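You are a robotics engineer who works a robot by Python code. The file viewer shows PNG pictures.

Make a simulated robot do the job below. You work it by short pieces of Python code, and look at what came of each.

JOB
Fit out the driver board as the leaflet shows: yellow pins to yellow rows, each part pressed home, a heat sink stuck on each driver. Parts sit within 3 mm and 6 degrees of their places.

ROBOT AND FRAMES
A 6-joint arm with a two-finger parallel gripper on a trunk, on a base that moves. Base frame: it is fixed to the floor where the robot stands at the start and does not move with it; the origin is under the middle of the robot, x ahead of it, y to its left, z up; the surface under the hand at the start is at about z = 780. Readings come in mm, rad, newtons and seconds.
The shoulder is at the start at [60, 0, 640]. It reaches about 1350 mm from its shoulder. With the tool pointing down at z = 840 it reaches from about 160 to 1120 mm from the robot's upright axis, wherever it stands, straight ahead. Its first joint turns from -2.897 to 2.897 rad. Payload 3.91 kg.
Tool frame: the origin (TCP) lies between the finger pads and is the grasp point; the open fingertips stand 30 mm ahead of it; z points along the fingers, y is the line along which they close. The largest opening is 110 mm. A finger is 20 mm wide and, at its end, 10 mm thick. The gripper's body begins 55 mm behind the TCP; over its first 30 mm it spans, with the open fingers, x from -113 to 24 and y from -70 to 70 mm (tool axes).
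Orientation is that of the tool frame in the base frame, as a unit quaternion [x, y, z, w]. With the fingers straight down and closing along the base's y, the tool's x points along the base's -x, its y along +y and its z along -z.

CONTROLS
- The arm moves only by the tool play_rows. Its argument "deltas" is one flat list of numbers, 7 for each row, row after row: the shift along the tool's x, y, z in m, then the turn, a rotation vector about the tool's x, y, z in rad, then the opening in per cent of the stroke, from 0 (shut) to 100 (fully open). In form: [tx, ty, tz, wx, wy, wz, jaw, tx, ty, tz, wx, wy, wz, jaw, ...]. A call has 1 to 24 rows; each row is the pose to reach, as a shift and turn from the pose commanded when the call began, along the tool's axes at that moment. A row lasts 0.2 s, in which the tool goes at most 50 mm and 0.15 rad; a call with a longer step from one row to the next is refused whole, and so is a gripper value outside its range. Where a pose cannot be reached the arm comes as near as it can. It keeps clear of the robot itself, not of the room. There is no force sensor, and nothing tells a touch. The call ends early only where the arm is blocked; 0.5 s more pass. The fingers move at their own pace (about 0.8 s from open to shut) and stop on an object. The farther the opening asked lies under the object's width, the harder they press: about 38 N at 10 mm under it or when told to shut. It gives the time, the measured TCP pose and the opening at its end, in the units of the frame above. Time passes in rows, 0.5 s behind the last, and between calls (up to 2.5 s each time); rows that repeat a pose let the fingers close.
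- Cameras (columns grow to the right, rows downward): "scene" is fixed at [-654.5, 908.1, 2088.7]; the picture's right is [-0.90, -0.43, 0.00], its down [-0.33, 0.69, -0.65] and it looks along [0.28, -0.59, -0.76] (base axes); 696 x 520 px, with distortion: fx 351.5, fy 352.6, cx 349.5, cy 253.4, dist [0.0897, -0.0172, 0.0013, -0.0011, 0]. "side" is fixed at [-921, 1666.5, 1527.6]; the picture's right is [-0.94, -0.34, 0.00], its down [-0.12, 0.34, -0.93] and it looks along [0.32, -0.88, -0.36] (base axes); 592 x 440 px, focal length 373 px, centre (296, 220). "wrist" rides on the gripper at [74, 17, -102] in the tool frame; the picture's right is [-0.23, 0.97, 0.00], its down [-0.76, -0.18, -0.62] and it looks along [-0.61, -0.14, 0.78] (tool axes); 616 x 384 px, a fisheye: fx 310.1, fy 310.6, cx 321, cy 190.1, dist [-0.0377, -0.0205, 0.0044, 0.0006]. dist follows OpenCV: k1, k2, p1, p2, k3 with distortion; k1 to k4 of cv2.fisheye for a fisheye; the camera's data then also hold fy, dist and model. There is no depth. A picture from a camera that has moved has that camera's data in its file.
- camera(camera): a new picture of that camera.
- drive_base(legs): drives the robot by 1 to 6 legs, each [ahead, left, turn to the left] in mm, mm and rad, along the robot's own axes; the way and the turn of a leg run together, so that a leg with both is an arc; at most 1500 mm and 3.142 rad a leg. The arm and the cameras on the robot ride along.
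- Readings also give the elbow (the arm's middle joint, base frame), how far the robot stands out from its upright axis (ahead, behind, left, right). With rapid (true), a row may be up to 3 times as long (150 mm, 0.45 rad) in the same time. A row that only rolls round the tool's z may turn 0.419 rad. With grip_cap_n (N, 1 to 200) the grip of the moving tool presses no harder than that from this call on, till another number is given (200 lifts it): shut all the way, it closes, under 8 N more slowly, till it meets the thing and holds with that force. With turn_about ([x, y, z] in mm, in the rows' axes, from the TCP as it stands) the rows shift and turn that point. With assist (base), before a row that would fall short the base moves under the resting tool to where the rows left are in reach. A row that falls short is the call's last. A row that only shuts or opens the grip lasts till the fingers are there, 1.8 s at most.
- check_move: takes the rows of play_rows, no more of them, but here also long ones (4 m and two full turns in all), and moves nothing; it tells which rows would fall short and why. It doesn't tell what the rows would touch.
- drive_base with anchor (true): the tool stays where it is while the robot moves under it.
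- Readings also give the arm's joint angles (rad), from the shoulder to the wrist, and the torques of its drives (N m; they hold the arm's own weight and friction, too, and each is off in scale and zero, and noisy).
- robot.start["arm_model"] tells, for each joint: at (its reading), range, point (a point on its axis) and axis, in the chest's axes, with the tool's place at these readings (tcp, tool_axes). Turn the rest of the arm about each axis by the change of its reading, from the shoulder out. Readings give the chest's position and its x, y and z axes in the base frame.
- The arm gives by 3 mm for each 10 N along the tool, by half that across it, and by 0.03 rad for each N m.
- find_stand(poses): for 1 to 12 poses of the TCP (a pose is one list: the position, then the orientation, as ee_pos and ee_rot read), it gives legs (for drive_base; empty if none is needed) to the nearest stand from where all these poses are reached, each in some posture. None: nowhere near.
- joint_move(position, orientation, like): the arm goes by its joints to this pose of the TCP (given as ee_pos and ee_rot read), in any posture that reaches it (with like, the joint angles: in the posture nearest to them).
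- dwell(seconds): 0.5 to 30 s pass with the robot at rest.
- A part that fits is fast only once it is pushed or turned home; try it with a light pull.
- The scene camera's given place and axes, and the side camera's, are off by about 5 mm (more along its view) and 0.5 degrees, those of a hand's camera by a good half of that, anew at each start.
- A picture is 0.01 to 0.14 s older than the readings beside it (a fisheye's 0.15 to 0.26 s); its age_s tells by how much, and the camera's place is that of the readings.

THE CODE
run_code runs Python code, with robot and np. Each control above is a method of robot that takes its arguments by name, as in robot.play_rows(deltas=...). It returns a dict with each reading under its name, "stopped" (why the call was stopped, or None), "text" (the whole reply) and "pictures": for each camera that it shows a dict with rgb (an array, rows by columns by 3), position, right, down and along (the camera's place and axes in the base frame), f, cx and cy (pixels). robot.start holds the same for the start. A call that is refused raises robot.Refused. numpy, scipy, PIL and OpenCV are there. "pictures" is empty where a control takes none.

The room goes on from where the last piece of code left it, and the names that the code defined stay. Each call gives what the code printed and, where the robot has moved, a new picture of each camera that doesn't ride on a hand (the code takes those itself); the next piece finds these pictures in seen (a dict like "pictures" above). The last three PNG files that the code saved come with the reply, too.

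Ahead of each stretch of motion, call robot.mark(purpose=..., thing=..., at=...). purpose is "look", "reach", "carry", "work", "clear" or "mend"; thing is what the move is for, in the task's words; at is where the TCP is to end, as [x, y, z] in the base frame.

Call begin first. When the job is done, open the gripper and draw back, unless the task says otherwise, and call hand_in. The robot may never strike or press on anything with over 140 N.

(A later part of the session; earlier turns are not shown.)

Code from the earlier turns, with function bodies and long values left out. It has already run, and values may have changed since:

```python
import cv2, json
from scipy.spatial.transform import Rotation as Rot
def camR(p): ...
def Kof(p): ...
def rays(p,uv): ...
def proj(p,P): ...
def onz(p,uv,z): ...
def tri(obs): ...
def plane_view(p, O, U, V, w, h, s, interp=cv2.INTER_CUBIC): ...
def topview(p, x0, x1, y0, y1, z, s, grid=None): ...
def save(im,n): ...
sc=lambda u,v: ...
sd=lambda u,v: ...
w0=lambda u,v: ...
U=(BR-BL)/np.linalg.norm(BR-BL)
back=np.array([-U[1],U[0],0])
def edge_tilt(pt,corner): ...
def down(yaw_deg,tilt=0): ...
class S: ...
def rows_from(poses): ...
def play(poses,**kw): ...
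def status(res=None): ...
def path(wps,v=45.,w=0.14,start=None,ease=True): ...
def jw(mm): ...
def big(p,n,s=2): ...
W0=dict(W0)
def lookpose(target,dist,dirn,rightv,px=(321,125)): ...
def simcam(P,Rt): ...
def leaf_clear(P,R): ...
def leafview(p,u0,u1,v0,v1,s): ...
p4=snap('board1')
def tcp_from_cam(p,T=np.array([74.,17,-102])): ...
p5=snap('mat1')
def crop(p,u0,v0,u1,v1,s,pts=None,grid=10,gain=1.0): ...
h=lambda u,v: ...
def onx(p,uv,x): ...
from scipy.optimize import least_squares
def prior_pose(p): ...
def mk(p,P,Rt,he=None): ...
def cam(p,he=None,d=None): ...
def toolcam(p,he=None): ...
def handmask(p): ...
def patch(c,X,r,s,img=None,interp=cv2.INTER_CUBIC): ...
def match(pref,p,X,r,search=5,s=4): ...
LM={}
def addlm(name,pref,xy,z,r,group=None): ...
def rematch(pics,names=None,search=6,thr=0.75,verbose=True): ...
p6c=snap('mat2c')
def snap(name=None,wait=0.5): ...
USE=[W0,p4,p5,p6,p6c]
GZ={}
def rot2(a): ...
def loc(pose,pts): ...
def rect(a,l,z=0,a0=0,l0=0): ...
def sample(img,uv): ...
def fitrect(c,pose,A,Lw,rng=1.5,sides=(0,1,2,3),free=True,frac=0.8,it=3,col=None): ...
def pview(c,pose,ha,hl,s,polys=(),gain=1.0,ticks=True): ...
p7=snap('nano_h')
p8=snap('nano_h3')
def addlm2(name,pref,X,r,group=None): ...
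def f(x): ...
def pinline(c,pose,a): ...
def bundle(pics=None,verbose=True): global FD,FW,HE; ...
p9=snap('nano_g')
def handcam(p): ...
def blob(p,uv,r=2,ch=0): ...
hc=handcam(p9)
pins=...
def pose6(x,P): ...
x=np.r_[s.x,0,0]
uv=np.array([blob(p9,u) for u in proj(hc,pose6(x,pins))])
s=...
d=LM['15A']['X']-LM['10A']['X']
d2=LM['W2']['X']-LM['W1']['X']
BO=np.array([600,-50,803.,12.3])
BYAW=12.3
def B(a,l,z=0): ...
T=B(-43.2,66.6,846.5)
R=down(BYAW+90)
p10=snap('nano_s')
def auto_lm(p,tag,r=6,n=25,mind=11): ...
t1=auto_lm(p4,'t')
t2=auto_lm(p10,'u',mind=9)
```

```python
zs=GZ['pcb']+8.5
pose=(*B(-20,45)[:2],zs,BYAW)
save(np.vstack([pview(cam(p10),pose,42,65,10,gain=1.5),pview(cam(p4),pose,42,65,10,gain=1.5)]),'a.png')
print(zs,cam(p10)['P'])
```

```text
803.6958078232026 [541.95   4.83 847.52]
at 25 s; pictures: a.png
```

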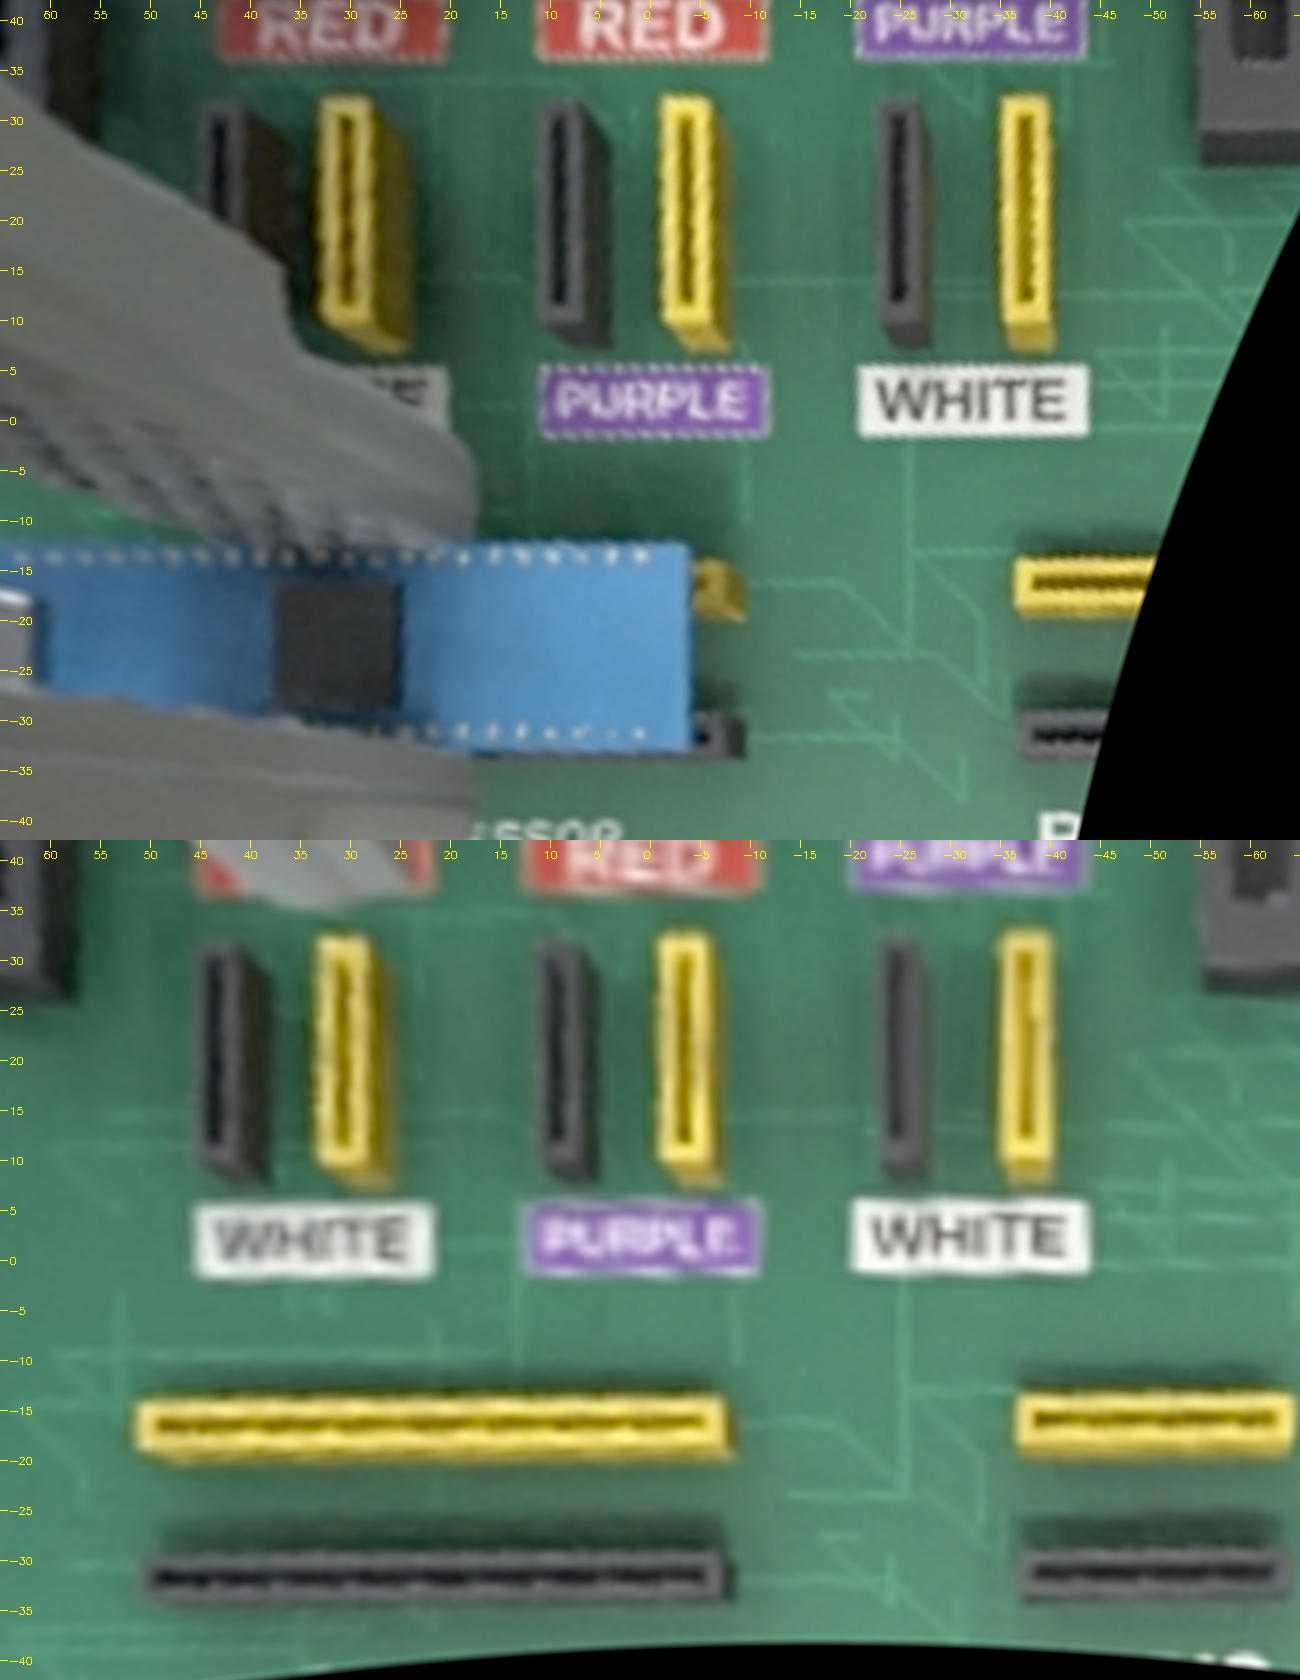

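```python
def toB(X):
    X=np.asarray(X,float); return np.r_[rot2(-BYAW)@(X[:2]-[600,-50]),X[2:3]]
def slot(p,a,l,A,Lw,z=None,sides=(0,1,2,3),rng=0.8,col=(-1,-1,-0.3)):
    z=z or zs
    ps,dm,e=fitrect(cam(p),(*B(a,l)[:2],z,BYAW),A,Lw,rng=rng,sides=sides,col=col,frac=0.8)
    return ps,dm
for a,l in [(1,75.3),(1,41.4),(1,7.5),(41,41.4),(41,7.5),(41,75.3)]:
    o=[]
    for p in (p4,p10):
        ps,dm=slot(p,a,l,19.2,1.8); o.append((p,ps,dm))
    X,e=tri([(cam(p),proj(cam(p),ps[:3])[0]) for p,ps,dm in o])
    print([(toB(ps[:2]).round(2).tolist(),round(ps[3],1),dm.round(1).tolist()) for p,ps,dm in o],toB(X))
for a,l,Lw in [(-36.2,66.8,55),(-51.6,66.8,55),(-35.9,-5.6,24.5),(-51.2,-5.6,24.5)]:
    ps,dm=slot(p4,a,l,1.8,Lw); print(toB(ps[:2]),ps[3],dm)
hc=handcam(p10)
uv=np.array([blob(p10,u) for u in proj(hc,pose6(np.array([-0.03,0.09,-24.74,0.14,0,0]),pins))])
s=least_squares(lambda x:(proj(hc,pose6(np.r_[x,0,0][:6],pins))-uv).ravel(),[0,0,-25,0],loss='soft_l1',f_scale=0.2); print(s.x,np.round(s.fun,1))
print(fitrect(hc,(-15.2,0.1,-26.6,0),30.5,18,sides=(1,2,3)))
print('tcp in board',toB(cam(p10)['P']),np.degrees(Rot.from_matrix(cam(p10)['Rt']@down(BYAW+90).T).as_rotvec()))
```

```text
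[([0.7, 75.78], np.float64(12.1), [18.7, 1.6]), ([0.97, 75.36], np.float64(12.7), [19.1, 1.5])] [  1.52  76.36 802.04]
[([1.23, 41.67], np.float64(12.3), [19.2, 1.5]), ([1.07, 41.42], np.float64(12.5), [18.9, 1.5])] [  2.11  42.18 801.38]
[([1.51, 7.43], np.float64(13.8), [18.8, 1.6]), ([1.19, 7.53], np.float64(12.5), [18.7, 1.7])] [  2.62   7.69 800.62]
[([40.69, 41.73], np.float64(13.0), [17.7, 1.8]), ([41.01, 41.6], np.float64(12.4), [18.8, 1.5])] [ 40.23  41.41 804.64]
[([41.01, 7.79], np.float64(11.0), [18.6, 1.9]), ([41.11, 7.66], np.float64(12.8), [18.8, 1.6])] [ 40.77   7.69 804.15]
[([40.37, 74.91], np.float64(6.1), [19.3, 1.8]), ([40.94, 75.54], np.float64(12.1), [18.9, 1.6])] [ 38.33  73.53 807.24]
[-36.31  67.02] 12.640862035324062 [ 1.56 54.77]
[-51.59  67.18] 12.64298397725699 [ 1.66 55.43]
[-35.82  -5.52] 12.56700295758925 [ 1.54 24.43]
[-51.15  -5.35] 12.455443851028894 [ 1.66 23.96]
[  0.1   -0.07 -25.1   -0.1 ] [ 0.1  0.1  0.1  0.1 -0.1 -0.1  0.   0.1  0.2 -0.   0.3  0.2 -0.4 -0.1  1.7 -1.5  3.5  0.1  0.2  0.   0.2  0.1  0.1  0.1  0.   0.1 -0.2  0.1 -0.1  0.3 -0.3
  0.  -0.5 -0.4 -0.3 -0.  -0.5  0.4 -0.1 -0.1 -0.4 -0.1  0.1 -0.2  0.1 -0.1  0.1 -0.2]
(array([-14.95,  -0.01, -26.6 ,  -0.07]), array([30.5 , 18.14]), 0.05248809697966838)
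tcp in board [-45.04  65.93 847.52] [-0.11  0.18  0.01]
at 25 s; pictures: none, as the robot has not moved
```

```python
BOARD_LM=[n for n,l in LM.items() if l['group']=='pcb']
def locate(p,names=None,search=4,thr=0.75,verbose=True):
    names=names or BOARD_LM
    for it in range(2):
        ob=[]
        for n in names:
            l=LM[n]
            if not l['on']: continue
            X=onz(cam(l['ref']),[l['uv']],l['X'][2])[0]
            m=match(l['ref'],p,X,l['r'],search if it==0 else 1.5)
            if m and m[1]>thr: ob.append((n,l['X'],m[0],m[1]))
        if not ob: print('no landmarks'); return
        X=np.array([o[1] for o in ob]); uv=np.array([o[2] for o in ob])
        def f(d):
            e=((proj(cam(p,None,d),X)-uv)/0.2).ravel(); return np.r_[e/(1+(e/2)**2)**0.3,d[:3]/0.7,d[3:]/0.002]
        s=least_squares(f,p.get('d',np.zeros(6)),x_scale=[1,1,1,.003,.003,.003]); p['d']=s.x
    for n,X_,u,q in ob: LM[n]['obs'][id(p)]=(p,u,q)
    e=proj(cam(p),X)-uv
    if verbose: print('locate',p['name'],len(ob),'rms %.2f'%np.sqrt((e**2).mean()),[(o[0],np.round(v,1).tolist()) for o,v in zip(ob,e) if np.abs(v).max()>0.5],'d',p['d'][:3],'true-cmd',cam(p)['P']-p['cmd'][0],np.degrees(Rot.from_matrix(cam(p)['Rt']@p['cmd'][1].T).as_rotvec()))
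def held_world(p,hp,depth):
    """place of the held part's pin plane; hp=(a,l,z,yaw) in the hand"""
    c=cam(p); M=c['Rt']@down(0).T
    X=c['P']+M@np.array([hp[0],hp[1],hp[2]-depth]); v=M@np.r_[rot2(hp[3])[:,0],0]
    return X,np.degrees(np.arctan2(v[1],v[0]))
def miss(p,hp,depth,tgt):
    X,yw=held_world(p,hp,depth); d=B(tgt[0],tgt[1])[:2]-X[:2]; dy=(tgt[2]-yw+180)%360-180
    print('miss (board a,l)',rot2(-BYAW)@d,'yaw %.2f'%dy,'pin z %.2f'%X[2],'tilt',np.degrees(Rot.from_matrix(cam(p)['Rt']@down(yw-hp[3]).T).as_rotvec())[:2]); return d,dy,X[2]
YT=12.55
hp=(0.2,-0.03,-26.6,-0.08); tgt=(-44.0,66.75,YT+90)
d,dy,z=miss(p10,hp,11,tgt)
T=S.p+np.r_[d,-4.3]; R=Rot.from_euler('z',dy,degrees=True).as_matrix()@S.R
play([(S.p+np.r_[d,-2.5],R,0),(T,R,0)])
p11=snap('nano_s2'); status(); locate(p11); d,dy,z=miss(p11,hp,11,tgt)
save(crop(p11,250,60,390,160,8,grid=10,gain=1.3),'a.png')
```

```text
miss (board a,l) [1.14 0.66] yaw 0.32 pin z 809.92 tilt [-0.11  0.18]
t 25.9 pos [543.6, 7.0, 843.1] err [-0.98  0.24  0.9 ] roterr(deg) [-0.11  0.23 -0.28] gap 16.4 q [-0.016, -0.138, 0.0, 2.133, -0.003, 1.147, -1.772] tq [-1.67, -18.13, 0.91, -19.88, 0.39, -0.11, -0.17]
locate nano_s2 10 rms 0.08 [] d [ 0.19 -0.23  0.13] true-cmd [-0.88  0.28  0.91] [-0.12  0.26 -0.29]
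miss (board a,l) [-0.99 -1.13] yaw 0.30 pin z 805.51 tilt [-0.12  0.26]
at 26 s; pictures: scene, side, a.png
```

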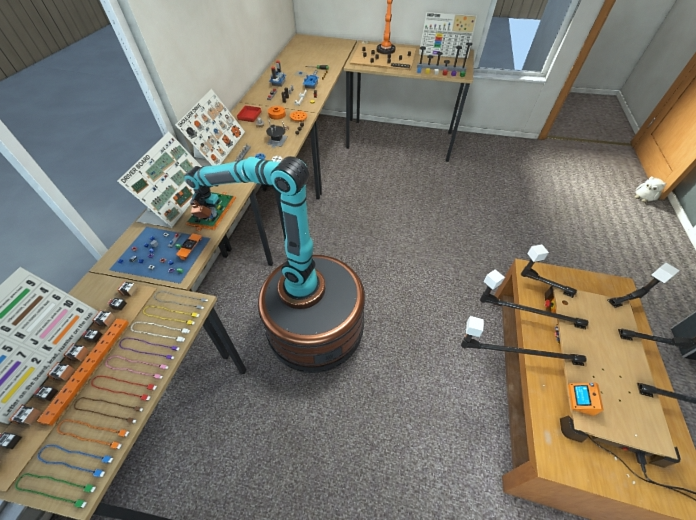

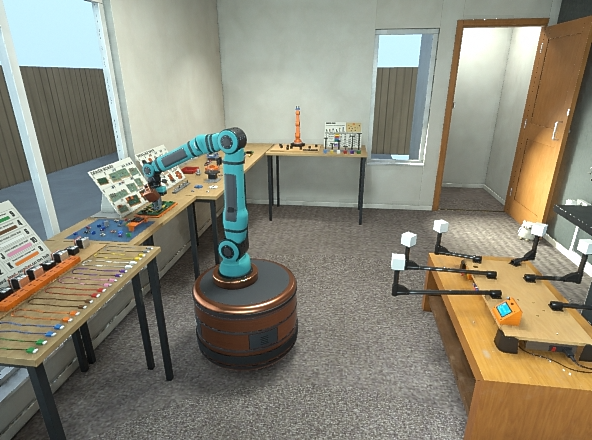

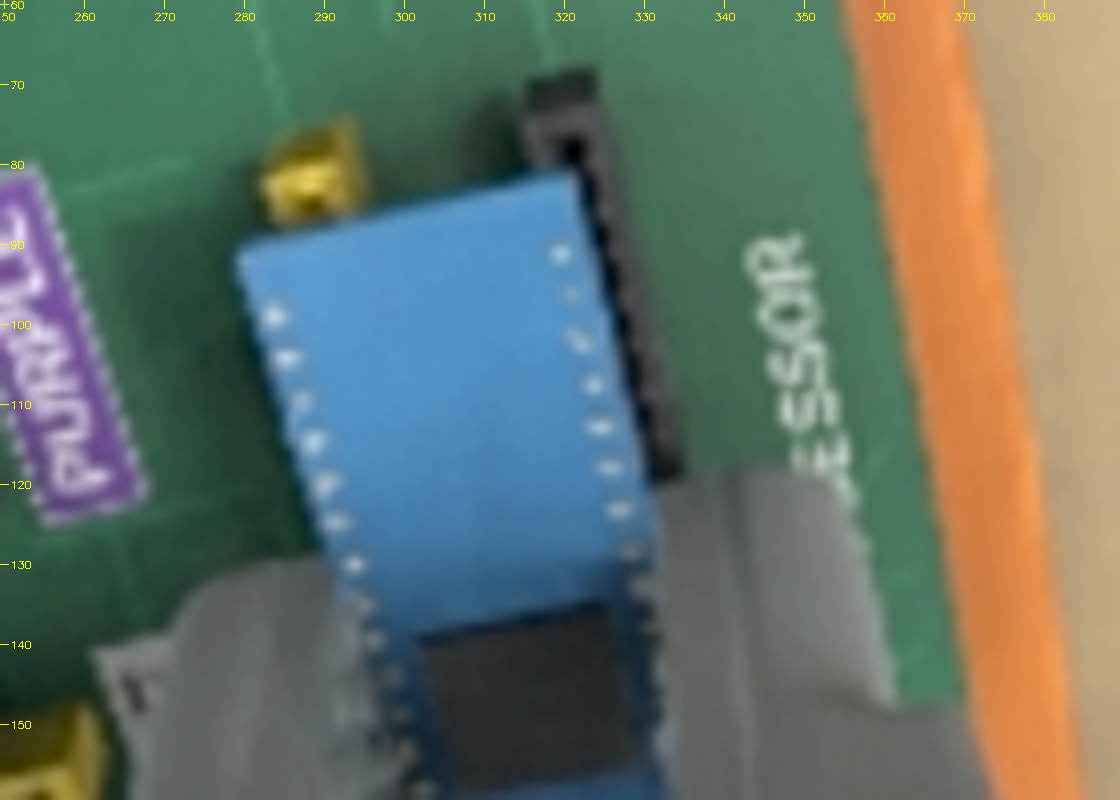

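```python
p12=snap('nano_s3',1.5); status(); locate(p12); d,dy,z=miss(p12,hp,11,tgt)
print(robot.start['text'][:50]); print(S.last['text'])
```

```text
t 27.4 pos [543.6, 7.0, 843.1] err [-0.98  0.24  0.9 ] roterr(deg) [-0.11  0.23 -0.28] gap 16.4 q [-0.016, -0.138, 0.0, 2.133, -0.003, 1.147, -1.772] tq [-1.29, -17.95, 0.76, -19.78, 0.39, -0.17, -0.17]
locate nano_s3 10 rms 0.07 [] d [ 0.2  -0.22  0.11] true-cmd [-0.87  0.3   0.89] [-0.12  0.25 -0.29]
miss (board a,l) [-1.   -1.14] yaw 0.30 pin z 805.49 tilt [-0.12  0.25]
t: 0.0
ee_pos: [668.4, 7.3, 1055.6]
ee_rot: [-0.00
t: 27.4
ee_pos: [543.6, 7.0, 843.1]
ee_rot: [0.779, -0.627, -0.001, 0.002]
finger_gap: 16.4
joint angles: [-0.016, -0.138, 0.0, 2.133, -0.003, 1.147, -1.772]
joint torques: [-1.29, -17.95, 0.76, -19.78, 0.39, -0.17, -0.17]
elbow: [26.9, -2.4, 1233.3]
robot x, y, heading: [-0.1, -0.4, 0.001]
stands out: [604.0, 305.0, 305.0, 305.0]
chest position: [62.3, -0.0, 639.9]
chest axes: [[1.0, 0.0, -0.0023], [0.0, 1.0, 0.0], [0.0023, 0.0, 1.0]]
at 27 s; pictures: scene, side
```

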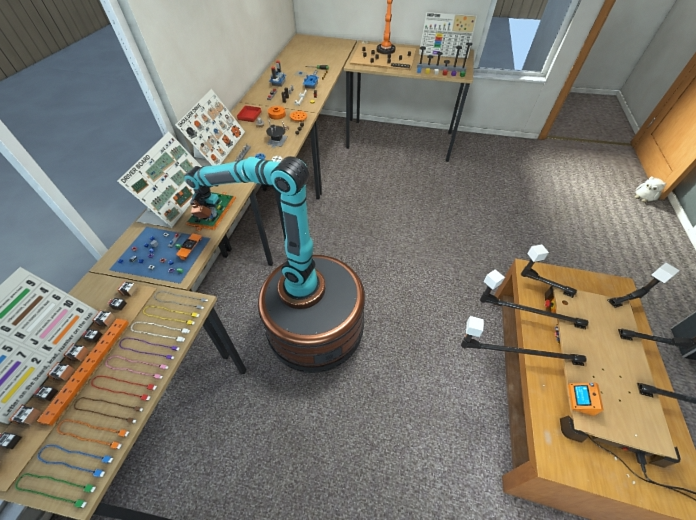

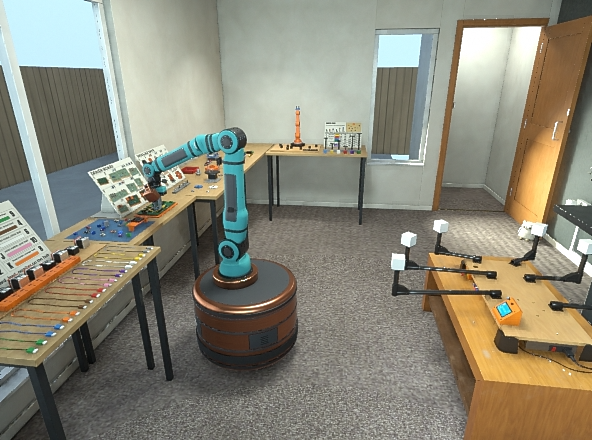

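```python
AM=robot.start['arm_model']; JI=[0,1,3,4,5,6]
CH=np.array([62.1,-0.6,639.8]); CHR=np.array(robot.start['chest axes']).T
def fk(q6):
    Rm=np.eye(3); t=np.zeros(3); ax=[];pt=[]
    for k,j in enumerate(JI):
        a=np.array(AM['axis'][j]); a=a/np.linalg.norm(a); p_=np.array(AM['point'][j])
        ax.append(Rm@a); pt.append(Rm@p_+t)
        Rj=Rot.from_rotvec(a*(q6[k]-AM['at'][j])).as_matrix()
        t=Rm@(p_-Rj@p_)+t; Rm=Rm@Rj
    P=Rm@np.array(AM['tcp'])+t; Rt=Rm@np.array(AM['tool_axes']).T
    J=np.array([np.r_[CHR@np.cross(a,P-p_),CHR@a] for a,p_ in zip(ax,pt)]).T
    return CH+CHR@P,CHR@Rt,J
def ik(P,Rt,q):
    q=np.array(q,float)
    for _ in range(12):
        p_,r_,J=fk(q); e=np.r_[P-p_,Rot.from_matrix(Rt@r_.T).as_rotvec()]; q+=np.linalg.solve(J,e)
        if np.abs(e[:3]).max()<1e-4: break
    return q
prev=None
for p in [p5,p6c,p7,p8,p9,p10,p11]:
    c=cam(p); q0=p['q'][JI]; qc=ik(*p['cmd'],q0); qt=ik(c['P'],c['Rt'],q0)
    print(p['name'],'true-cmd mrad',((qt-qc)*1000).round(1),' read-cmd',((q0-qc)*1000).round(1),' dq cmd',None if prev is None else ((qc-prev)*1000).round(0)); prev=qc
```

```text
mat1 true-cmd mrad [ 0.2  3.  -4.8  3.5  4.2  0.5]  read-cmd [ 4.3 -5.2 -0.9  3.   6.5 -4.1]  dq cmd None
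mat2c true-cmd mrad [-2.5  1.8 -4.1  0.6  5.8 -1.3]  read-cmd [-1.3 -7.8  1.3  0.   7.  -2. ]  dq cmd [ 121.  283. -286.    0.    4.  -35.]
nano_h true-cmd mrad [-0.5 -1.5  3.   0.9 -4.3  3.7]  read-cmd [  1.4 -10.6   8.6   2.   -2.7   3.2]  dq cmd [  46.  104.   -0.   -0. -103.  -54.]
nano_h3 true-cmd mrad [-0.9 -0.1 -2.8 -1.6  3.5 -0.9]  read-cmd [ 0.7 -9.2  1.9 -2.   4.7 -2.1]  dq cmd [  -55.    -3.     5.     0.    -1. -1575.]
nano_g true-cmd mrad [-0.5  0.7 -2.5 -2.2  5.3  6.9]  read-cmd [ 0.9 -8.1  2.  -2.   6.5  5.6]  dq cmd [ -0.  13.  25.  -0. -38.   1.]
nano_s true-cmd mrad [ 1.3 -2.4  0.2 -2.   5.3 -0.7]  read-cmd [ 3.4 -7.3 -0.8 -3.   7.5 -2.9]  dq cmd [ 374. -444.  470.    0.  -26. -294.]
nano_s2 true-cmd mrad [-1.5 -0.5 -1.3 -2.3  6.3  7.5]  read-cmd [-0.8 -6.6 -1.  -3.   8.1  3.9]  dq cmd [-2.  4.  4. -0. -9. -4.]
at 27 s; pictures: none, as the robot has not moved
```

```python
R=Rot.from_euler('z',dy*0.7,degrees=True).as_matrix()@S.R
dd=np.r_[d*0.7,-0.9]; print(dd)
play([(S.p+dd*0.5,R,0),(S.p+dd,R,0)])
p13=snap('nano_s4'); status(); locate(p13); d,dy,z=miss(p13,hp,11,tgt)
def jerr(p):
    c=cam(p); q0=p['q'][JI]; qc=ik(*p['cmd'],q0); qt=ik(c['P'],c['Rt'],q0); print('jerr',((qt-qc)*1000).round(1),'qc',(qc*1000).round(1))
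jerr(p12); jerr(p13)
```

```text
[-0.52 -0.93 -0.9 ]
t 29.0 pos [542.8, 5.2, 841.9] err [-1.26 -0.63  0.6 ] roterr(deg) [-0.05 -0.25  0.08] gap 16.4 q [-0.01, -0.14, 0.0, 2.138, 0.002, 1.138, -1.785] tq [-1.6, -17.29, 0.55, -19.82, 0.41, -0.12, -0.16]
locate nano_s4 10 rms 0.08 [] d [ 0.81  0.15 -0.2 ] true-cmd [-0.76  0.2   0.63] [ 0.05 -0.16  0.01]
miss (board a,l) [-0.68 -0.27] yaw -0.21 pin z 804.33 tilt [ 0.05 -0.16]
jerr [-1.5 -0.5 -1.3 -2.3  6.2  7.5] qc [  -15.2  -131.4  2134.     -0.   1138.9 -1775.9]
jerr [-0.  -2.7  1.3  1.  -1.4 -0.5] qc [  -13.3  -131.7  2136.1    -0.   1137.2 -1781.5]
at 29 s; pictures: scene, side
```

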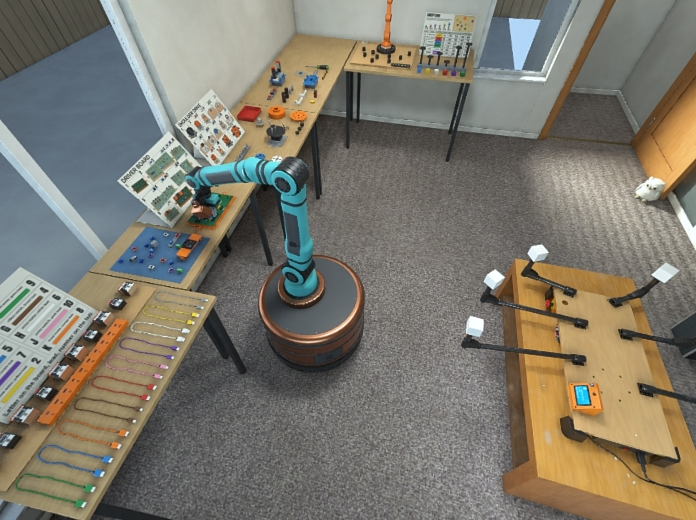

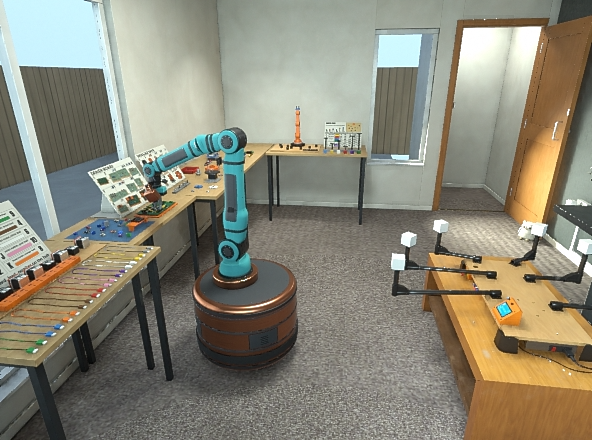

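```python
robot.mark(purpose='work',thing='processor module',at=[float(S.p[0]),float(S.p[1]),834.4])
P=S.p+np.r_[d*0.7,0]; R=S.R
play([(P+[0,0,-dz],R,0) for dz in (0.7,2.2,4,5.8)])
p14=snap('nano_i'); status(); locate(p14); d,dy,z=miss(p14,hp,11,tgt)
print(fitrect(handcam(p14),(-15.2,0.1,-26.6,0),30.5,18,sides=(1,2,3)))
save(crop(p14,250,60,390,160,8,grid=10,gain=1.3),'a.png')
```

```text
t 30.5 pos [541.9, 6.6, 839.4] err [-1.74  1.06  3.9 ] roterr(deg) [-0.09  0.07 -0.01] gap 16.4 q [-0.012, -0.136, 0.0, 2.142, 0.0, 1.136, -1.784] tq [-1.74, -13.27, 0.62, -18.46, 0.46, -1.06, -0.15]
locate nano_i 10 rms 0.09 [] d [-0.03 -0.52  0.01] true-cmd [-0.81  0.71  3.31] [-0.03  0.1  -0.01]
miss (board a,l) [-0.08 -0.58] yaw -0.19 pin z 801.21 tilt [-0.03  0.1 ]
(array([-14.96,   0.01, -26.6 ,   0.29]), array([30.5 , 18.14]), 0.05145797114530215)
at 31 s; pictures: scene, side, a.png
```

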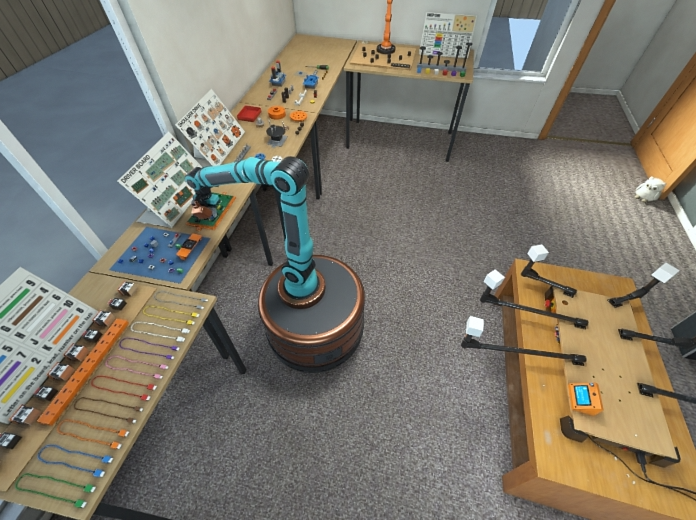

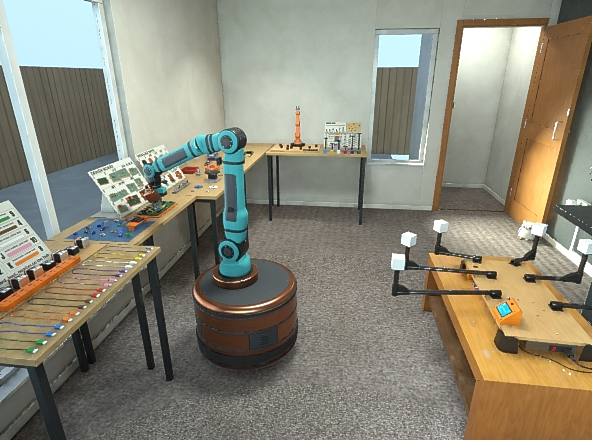

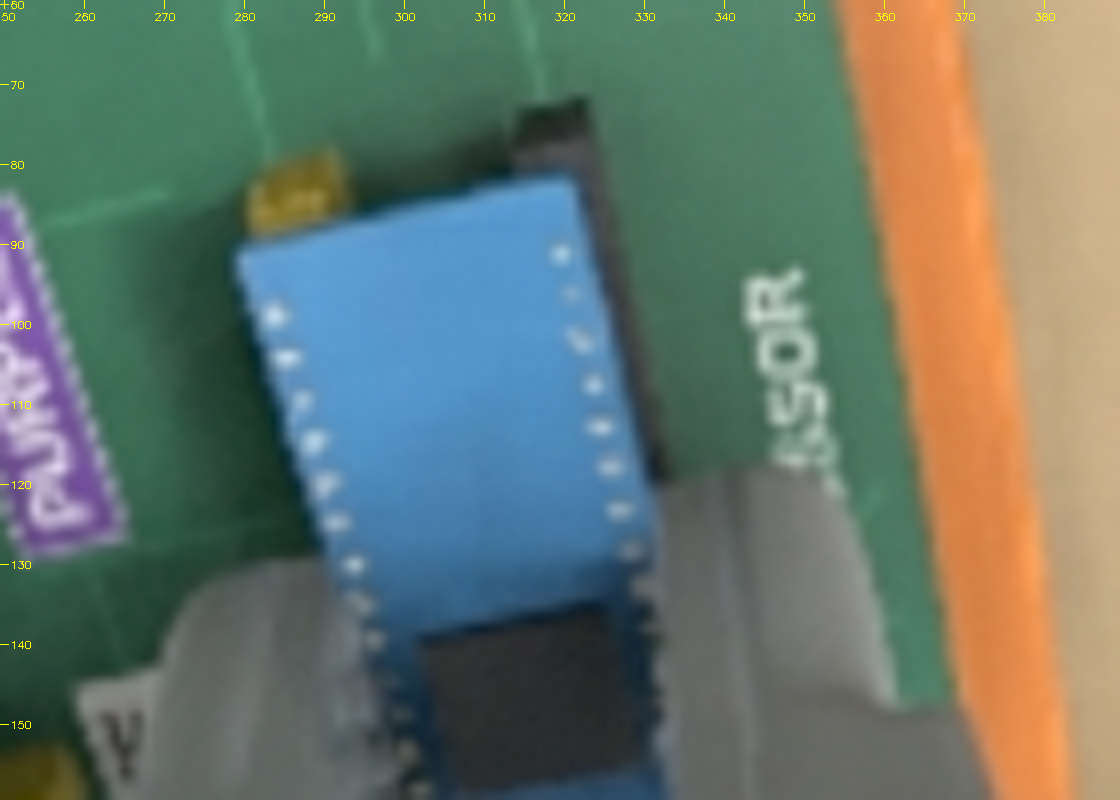

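```python
P=S.p+np.r_[d*0.5,0]
play([(P+[0,0,-dz],R,0) for dz in (1.7,3.4,5)])
p15=snap('nano_i2'); status(); locate(p15); d,dy,z=miss(p15,hp,11,tgt)
print(fitrect(handcam(p15),(-15.2,0.1,-26.6,0),30.5,18,sides=(1,2,3)))
save(crop(p15,250,60,390,160,8,grid=10,gain=1.3),'a.png')
```

```text
t 31.8 pos [543.8, 5.9, 836.5] err [0.14 0.66 6.  ] roterr(deg) [-0.09  0.07 -0.01] gap 16.4 q [-0.012, -0.133, 0.0, 2.143, 0.0, 1.131, -1.784] tq [-2.02, -8.69, 0.78, -14.38, 0.54, -1.45, -0.17]
locate nano_i2 9 rms 0.13 [] d [-0.25 -0.09  0.11] true-cmd [-0.72  0.69  6.26] [-0.06  0.11 -0.02]
miss (board a,l) [-0.12 -0.23] yaw -0.18 pin z 799.16 tilt [-0.06  0.11]
(array([-14.98,  -0.01, -26.6 ,   0.07]), array([30.5 , 18.14]), 0.047747415373285494)
at 32 s; pictures: scene, side, a.png
```

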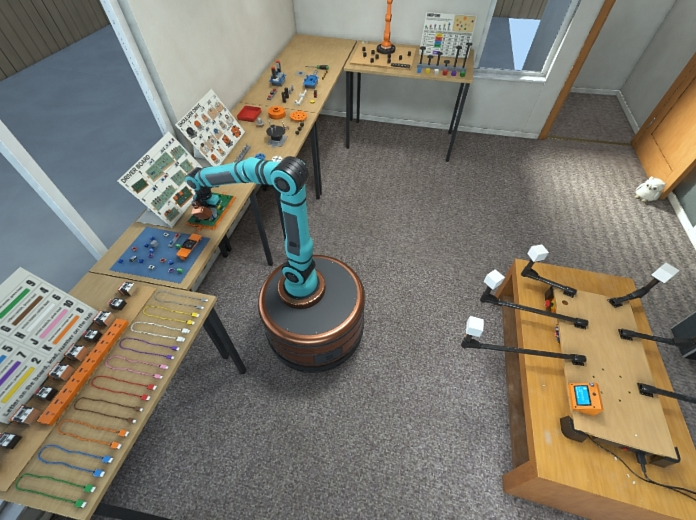

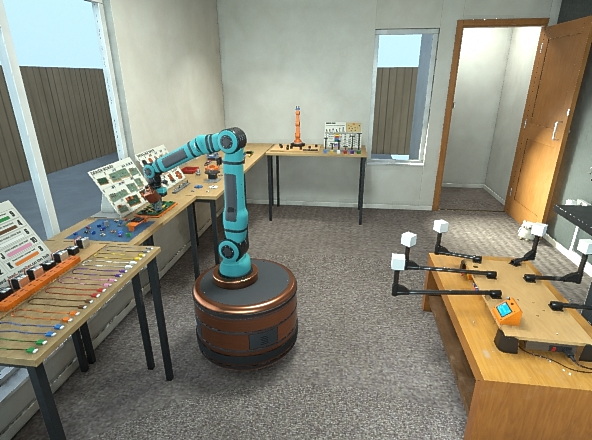

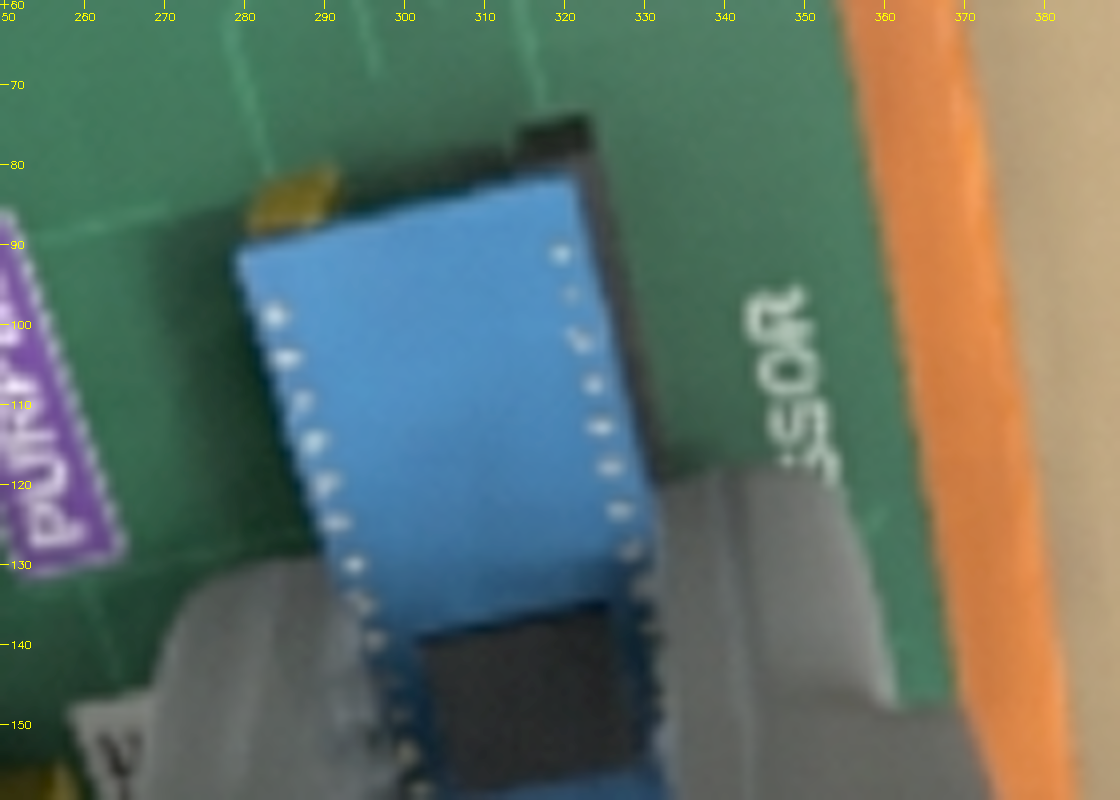

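```python
P=S.p.copy()
play([(P+[0,0,-dz],R,0) for dz in (1.7,3.4,5)])
p16=snap('nano_i3'); status(); locate(p16); d,dy,z=miss(p16,hp,11,tgt)
print(fitrect(handcam(p16),(-15.2,0.1,-26.6,0),30.5,18,sides=(1,2,3)))
P=S.p.copy()
play([(P+[0,0,-dz],R,0) for dz in (1.5,3)])
p17=snap('nano_i4'); status(); locate(p17); d,dy,z=miss(p17,hp,11,tgt)
print(fitrect(handcam(p17),(-15.2,0.1,-26.6,0),30.5,18,sides=(1,2,3)))
save(crop(p17,250,60,390,160,8,grid=10,gain=1.3),'a.png')
```

```text
t 33.0 pos [544.2, 5.5, 836.1] err [ 0.54  0.26 10.6 ] roterr(deg) [-0.09  0.07 -0.01] gap 16.4 q [-0.01, -0.131, 0.0, 2.145, 0.0, 1.126, -1.784] tq [-2.0, -5.31, 0.51, -10.45, 0.41, -1.78, -0.16]
locate nano_i3 9 rms 0.12 [] d [-0.77 -0.02 -0.27] true-cmd [-0.68  0.55  8.95] [-0.01  0.13 -0.02]
miss (board a,l) [-0.12 -0.12] yaw -0.18 pin z 796.85 tilt [-0.01  0.13]
(array([-14.95,  -0.02, -26.6 ,   0.05]), array([30.5 , 18.14]), 0.05036384980556287)
t 34.1 pos [544.2, 5.5, 836.1] err [ 0.54  0.26 13.6 ] roterr(deg) [-0.09  0.07 -0.01] gap 16.4 q [-0.01, -0.131, 0.0, 2.145, 0.0, 1.126, -1.785] tq [-1.79, -1.72, 0.91, -6.66, 0.32, -1.49, -0.19]
locate nano_i4 9 rms 0.12 [] d [-0.8  -0.03 -0.26] true-cmd [-0.69  0.54 11.97] [-0.    0.11 -0.01]
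miss (board a,l) [-0.12 -0.12] yaw -0.18 pin z 796.87 tilt [-0.    0.11]
(array([-14.95,   0.01, -26.6 ,   0.21]), array([30.5 , 18.12]), 0.04720603912154646)
at 34 s; pictures: scene, side, a.png
```

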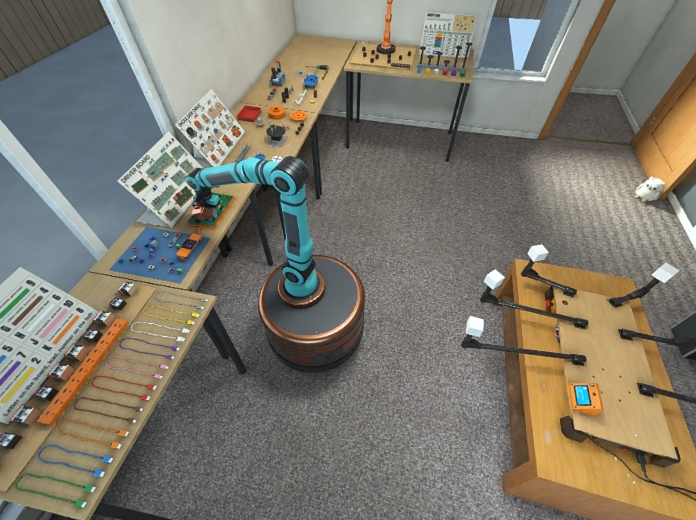

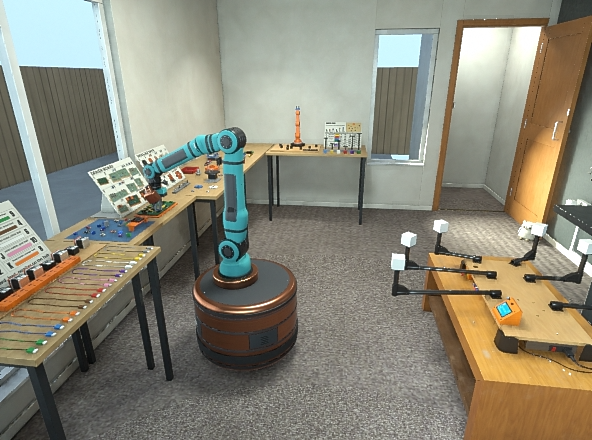

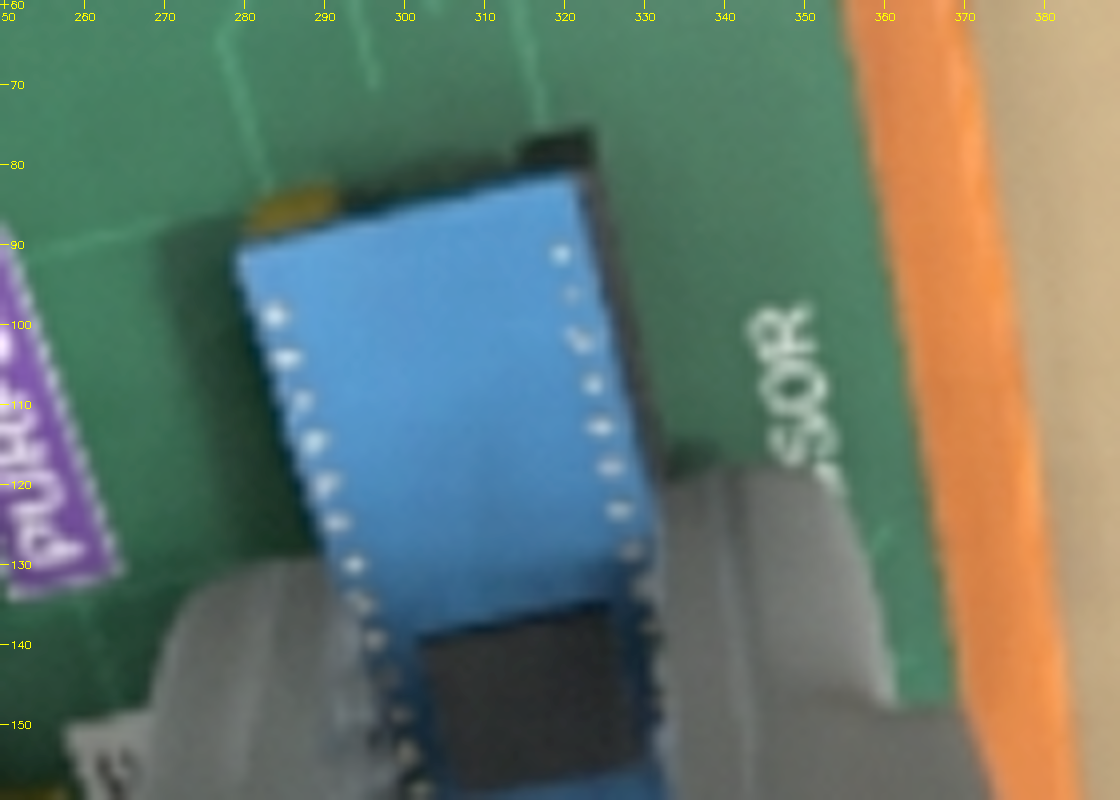

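```python
P=S.p.copy()
play([(np.r_[P[:2],z_],R,0) for z_ in (829,834,835.4)])
p18=snap('nano_pull'); status(); locate(p18); d,dy,z=miss(p18,hp,11,tgt)
print(fitrect(handcam(p18),(-15.2,0.1,-26.6,0),30.5,18,sides=(1,2,3)))
# next part: radio module
rad=np.array([695.2,377.5,792,3.])
for q in (p6c,p7): print(fitrect(cam(q),(*LM['can']['X'],3),13.5,20.5,col=(1,1,1)))
save(np.hstack([pview(cam(q),rad,22,28,11,gain=1.6) for q in (p6c,p7)]),'a.png')
```

```text
t 35.3 pos [544.3, 5.6, 836.1] err [0.64 0.36 0.7 ] roterr(deg) [-0.02  0.16 -0.01] gap 16.4 q [-0.012, -0.133, 0.0, 2.147, -0.002, 1.127, -1.782] tq [-3.16, -17.22, 0.85, -20.3, 1.11, -1.0, -0.19]
locate nano_pull 9 rms 0.12 [] d [-0.85 -0.06 -0.27] true-cmd [-0.66  0.56 -0.94] [-0.03  0.19 -0.01]
miss (board a,l) [-0.1  -0.12] yaw -0.19 pin z 796.86 tilt [-0.03  0.19]
(array([-14.94,  -0.01, -26.6 ,   0.08]), array([30.5 , 18.13]), 0.05061327176115161)
(array([695.24, 374.18, 794.33,   5.31]), array([12.32, 19.16]), 0.09520830316604348)
(array([695.24, 374.32, 794.33,   5.23]), array([12.3 , 18.97]), 0.028054301077435406)
at 35 s; pictures: scene, side, a.png
```

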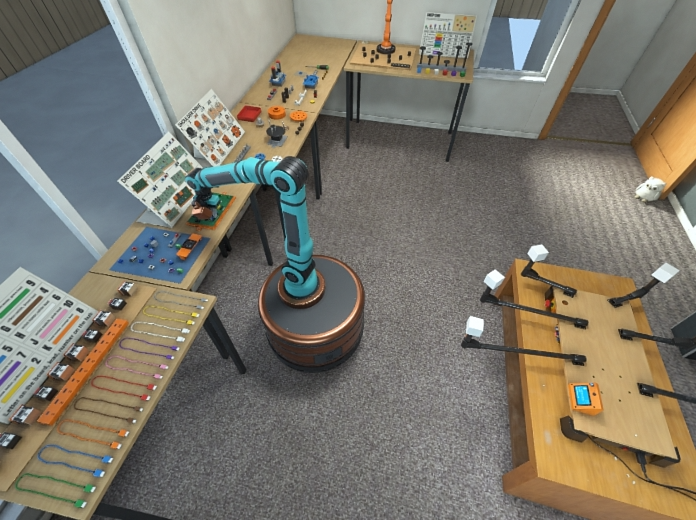

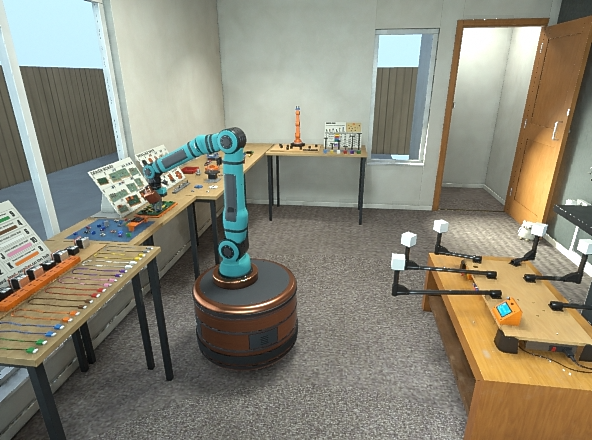

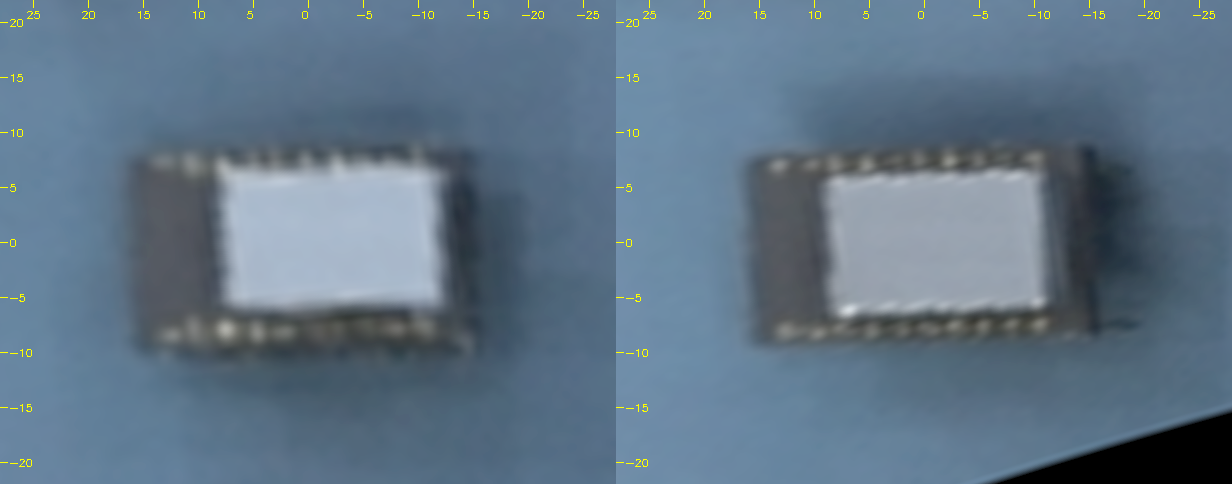

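```python
BL2=np.array([687.3,143.4,790.8]); tl=np.radians(59); VU=back*np.cos(tl)+np.array([0,0,np.sin(tl)]); NL=np.cross(U,VU)
def boxpts(x0,x1,y0,y1,z0,z1,n=4): return np.array([[x,y,z] for x in np.linspace(x0,x1,n) for y in np.linspace(y0,y1,n) for z in np.linspace(z0,z1,n)])
HP=np.r_[boxpts(-24,24,-66,66,-55,-105),boxpts(-125,-50,-30,30,-55,-150),boxpts(55,95,-5,40,-85,-125),boxpts(-55,55,-60,60,-150,-260),boxpts(-12,12,-35,35,30,-55)]
def leafgap(poses):
    m=1e9
    for P,R,_ in poses:
        X=P+HP@R.T-BL2; u=X@U; v=X@VU; n=X@NL
        m=min(m,np.sqrt(np.maximum(0,np.maximum(-u,u-420))**2+np.maximum(0,np.maximum(-v,v-300))**2+np.maximum(n,0)**2).min())
    return m
def go(poses,minc=12,**kw):
    g=leafgap(poses); assert g>minc,('leaflet gap',g)
    for a,b in zip([(S.p,S.R)]+poses[:-1],poses):
        assert np.linalg.norm(b[0]-a[0])<49.5,np.linalg.norm(b[0]-a[0])
    return play(poses,**kw)
def fl(v): return [float(round(x,1)) for x in v]
def release(gap,thing,up=14):
    robot.mark(purpose='clear',thing=thing,at=fl(S.p+[0,0,up]))
    P,R=S.p.copy(),S.R
    play([(P,R,jw(gap))]+path([(P+[0,0,up],R,jw(gap),20)],start=(P,R,jw(gap)),ease=False))
def travel(T,R,jaw,zt,up=15,dn=18,via=(),pre=()):
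    """rise, cross at height zt, sink onto T"""
    P0,R0_,j0=pre[-1] if len(pre) else (S.p,S.R,S.jaw)
    d=T[:2]-P0[:2]; L=np.linalg.norm(d); e=d/L; k=min(35,L/3)
    sl=lambda t:R0_@Rot.from_rotvec(t*Rot.from_matrix(R0_.T@R).as_rotvec()).as_matrix()
    w=[]
    if up: w.append((P0+[0,0,up],R0_,j0,30))
    w.append((np.r_[P0[:2]+e*k,zt],sl(0.08),j0))
    w+=list(via)
    w+=[(np.r_[T[:2]-e*k,zt],sl(0.95),jaw),(T+[0,0,dn],R,jaw,35),(T,R,jaw,16)]
    return list(pre)+path(w,start=(P0,R0_,j0))
def leave(gap,thing,T,R,jaw,zt,nxt,at,via=(),up=22):
    """open, then draw back and flow on to the next part"""
    robot.mark(purpose='clear',thing=thing,at=fl(S.p+[0,0,up]))
    play([(S.p.copy(),S.R,jw(gap))])
    robot.mark(purpose='reach',thing=nxt,at=fl(at))
    go(travel(T,R,jaw,zt,up=up,via=via))
rad=np.array([695.4,378.5,791.3,5.3])
leave(26,'processor module',np.r_[rad[:2],836],down(rad[3]+90),jw(28),872,'radio module',np.r_[rad[:2],818])
p20=snap('radio_h'); status()
ps,dm,e=fitrect(cam(p20),rad,17.8,29,sides=(0,1,2,3)); print(ps,dm,e)
save(np.hstack([pview(cam(p20),rad,24,30,12,[loc(ps,rect(*dm))],gain=1.6),cv2.resize(p20['rgb'][20:260,170:470],(720,576),interpolation=cv2.INTER_CUBIC)]),'a.png')
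```

```text
t 40.3 pos [696.5, 377.8, 835.9] err [ 1.1 -0.7 -0.1] roterr(deg) [0.08 0.08 0.13] gap 27.9 q [-0.536, 0.279, 0.0, 1.655, 0.0, 1.204, -1.131] tq [-1.6, -44.74, 0.41, -20.56, 0.43, -0.2, -0.19]
[696.68 378.58 791.3    5.51] [17.69 31.27] 0.08964012863527773
at 40 s; pictures: scene, side, a.png
```

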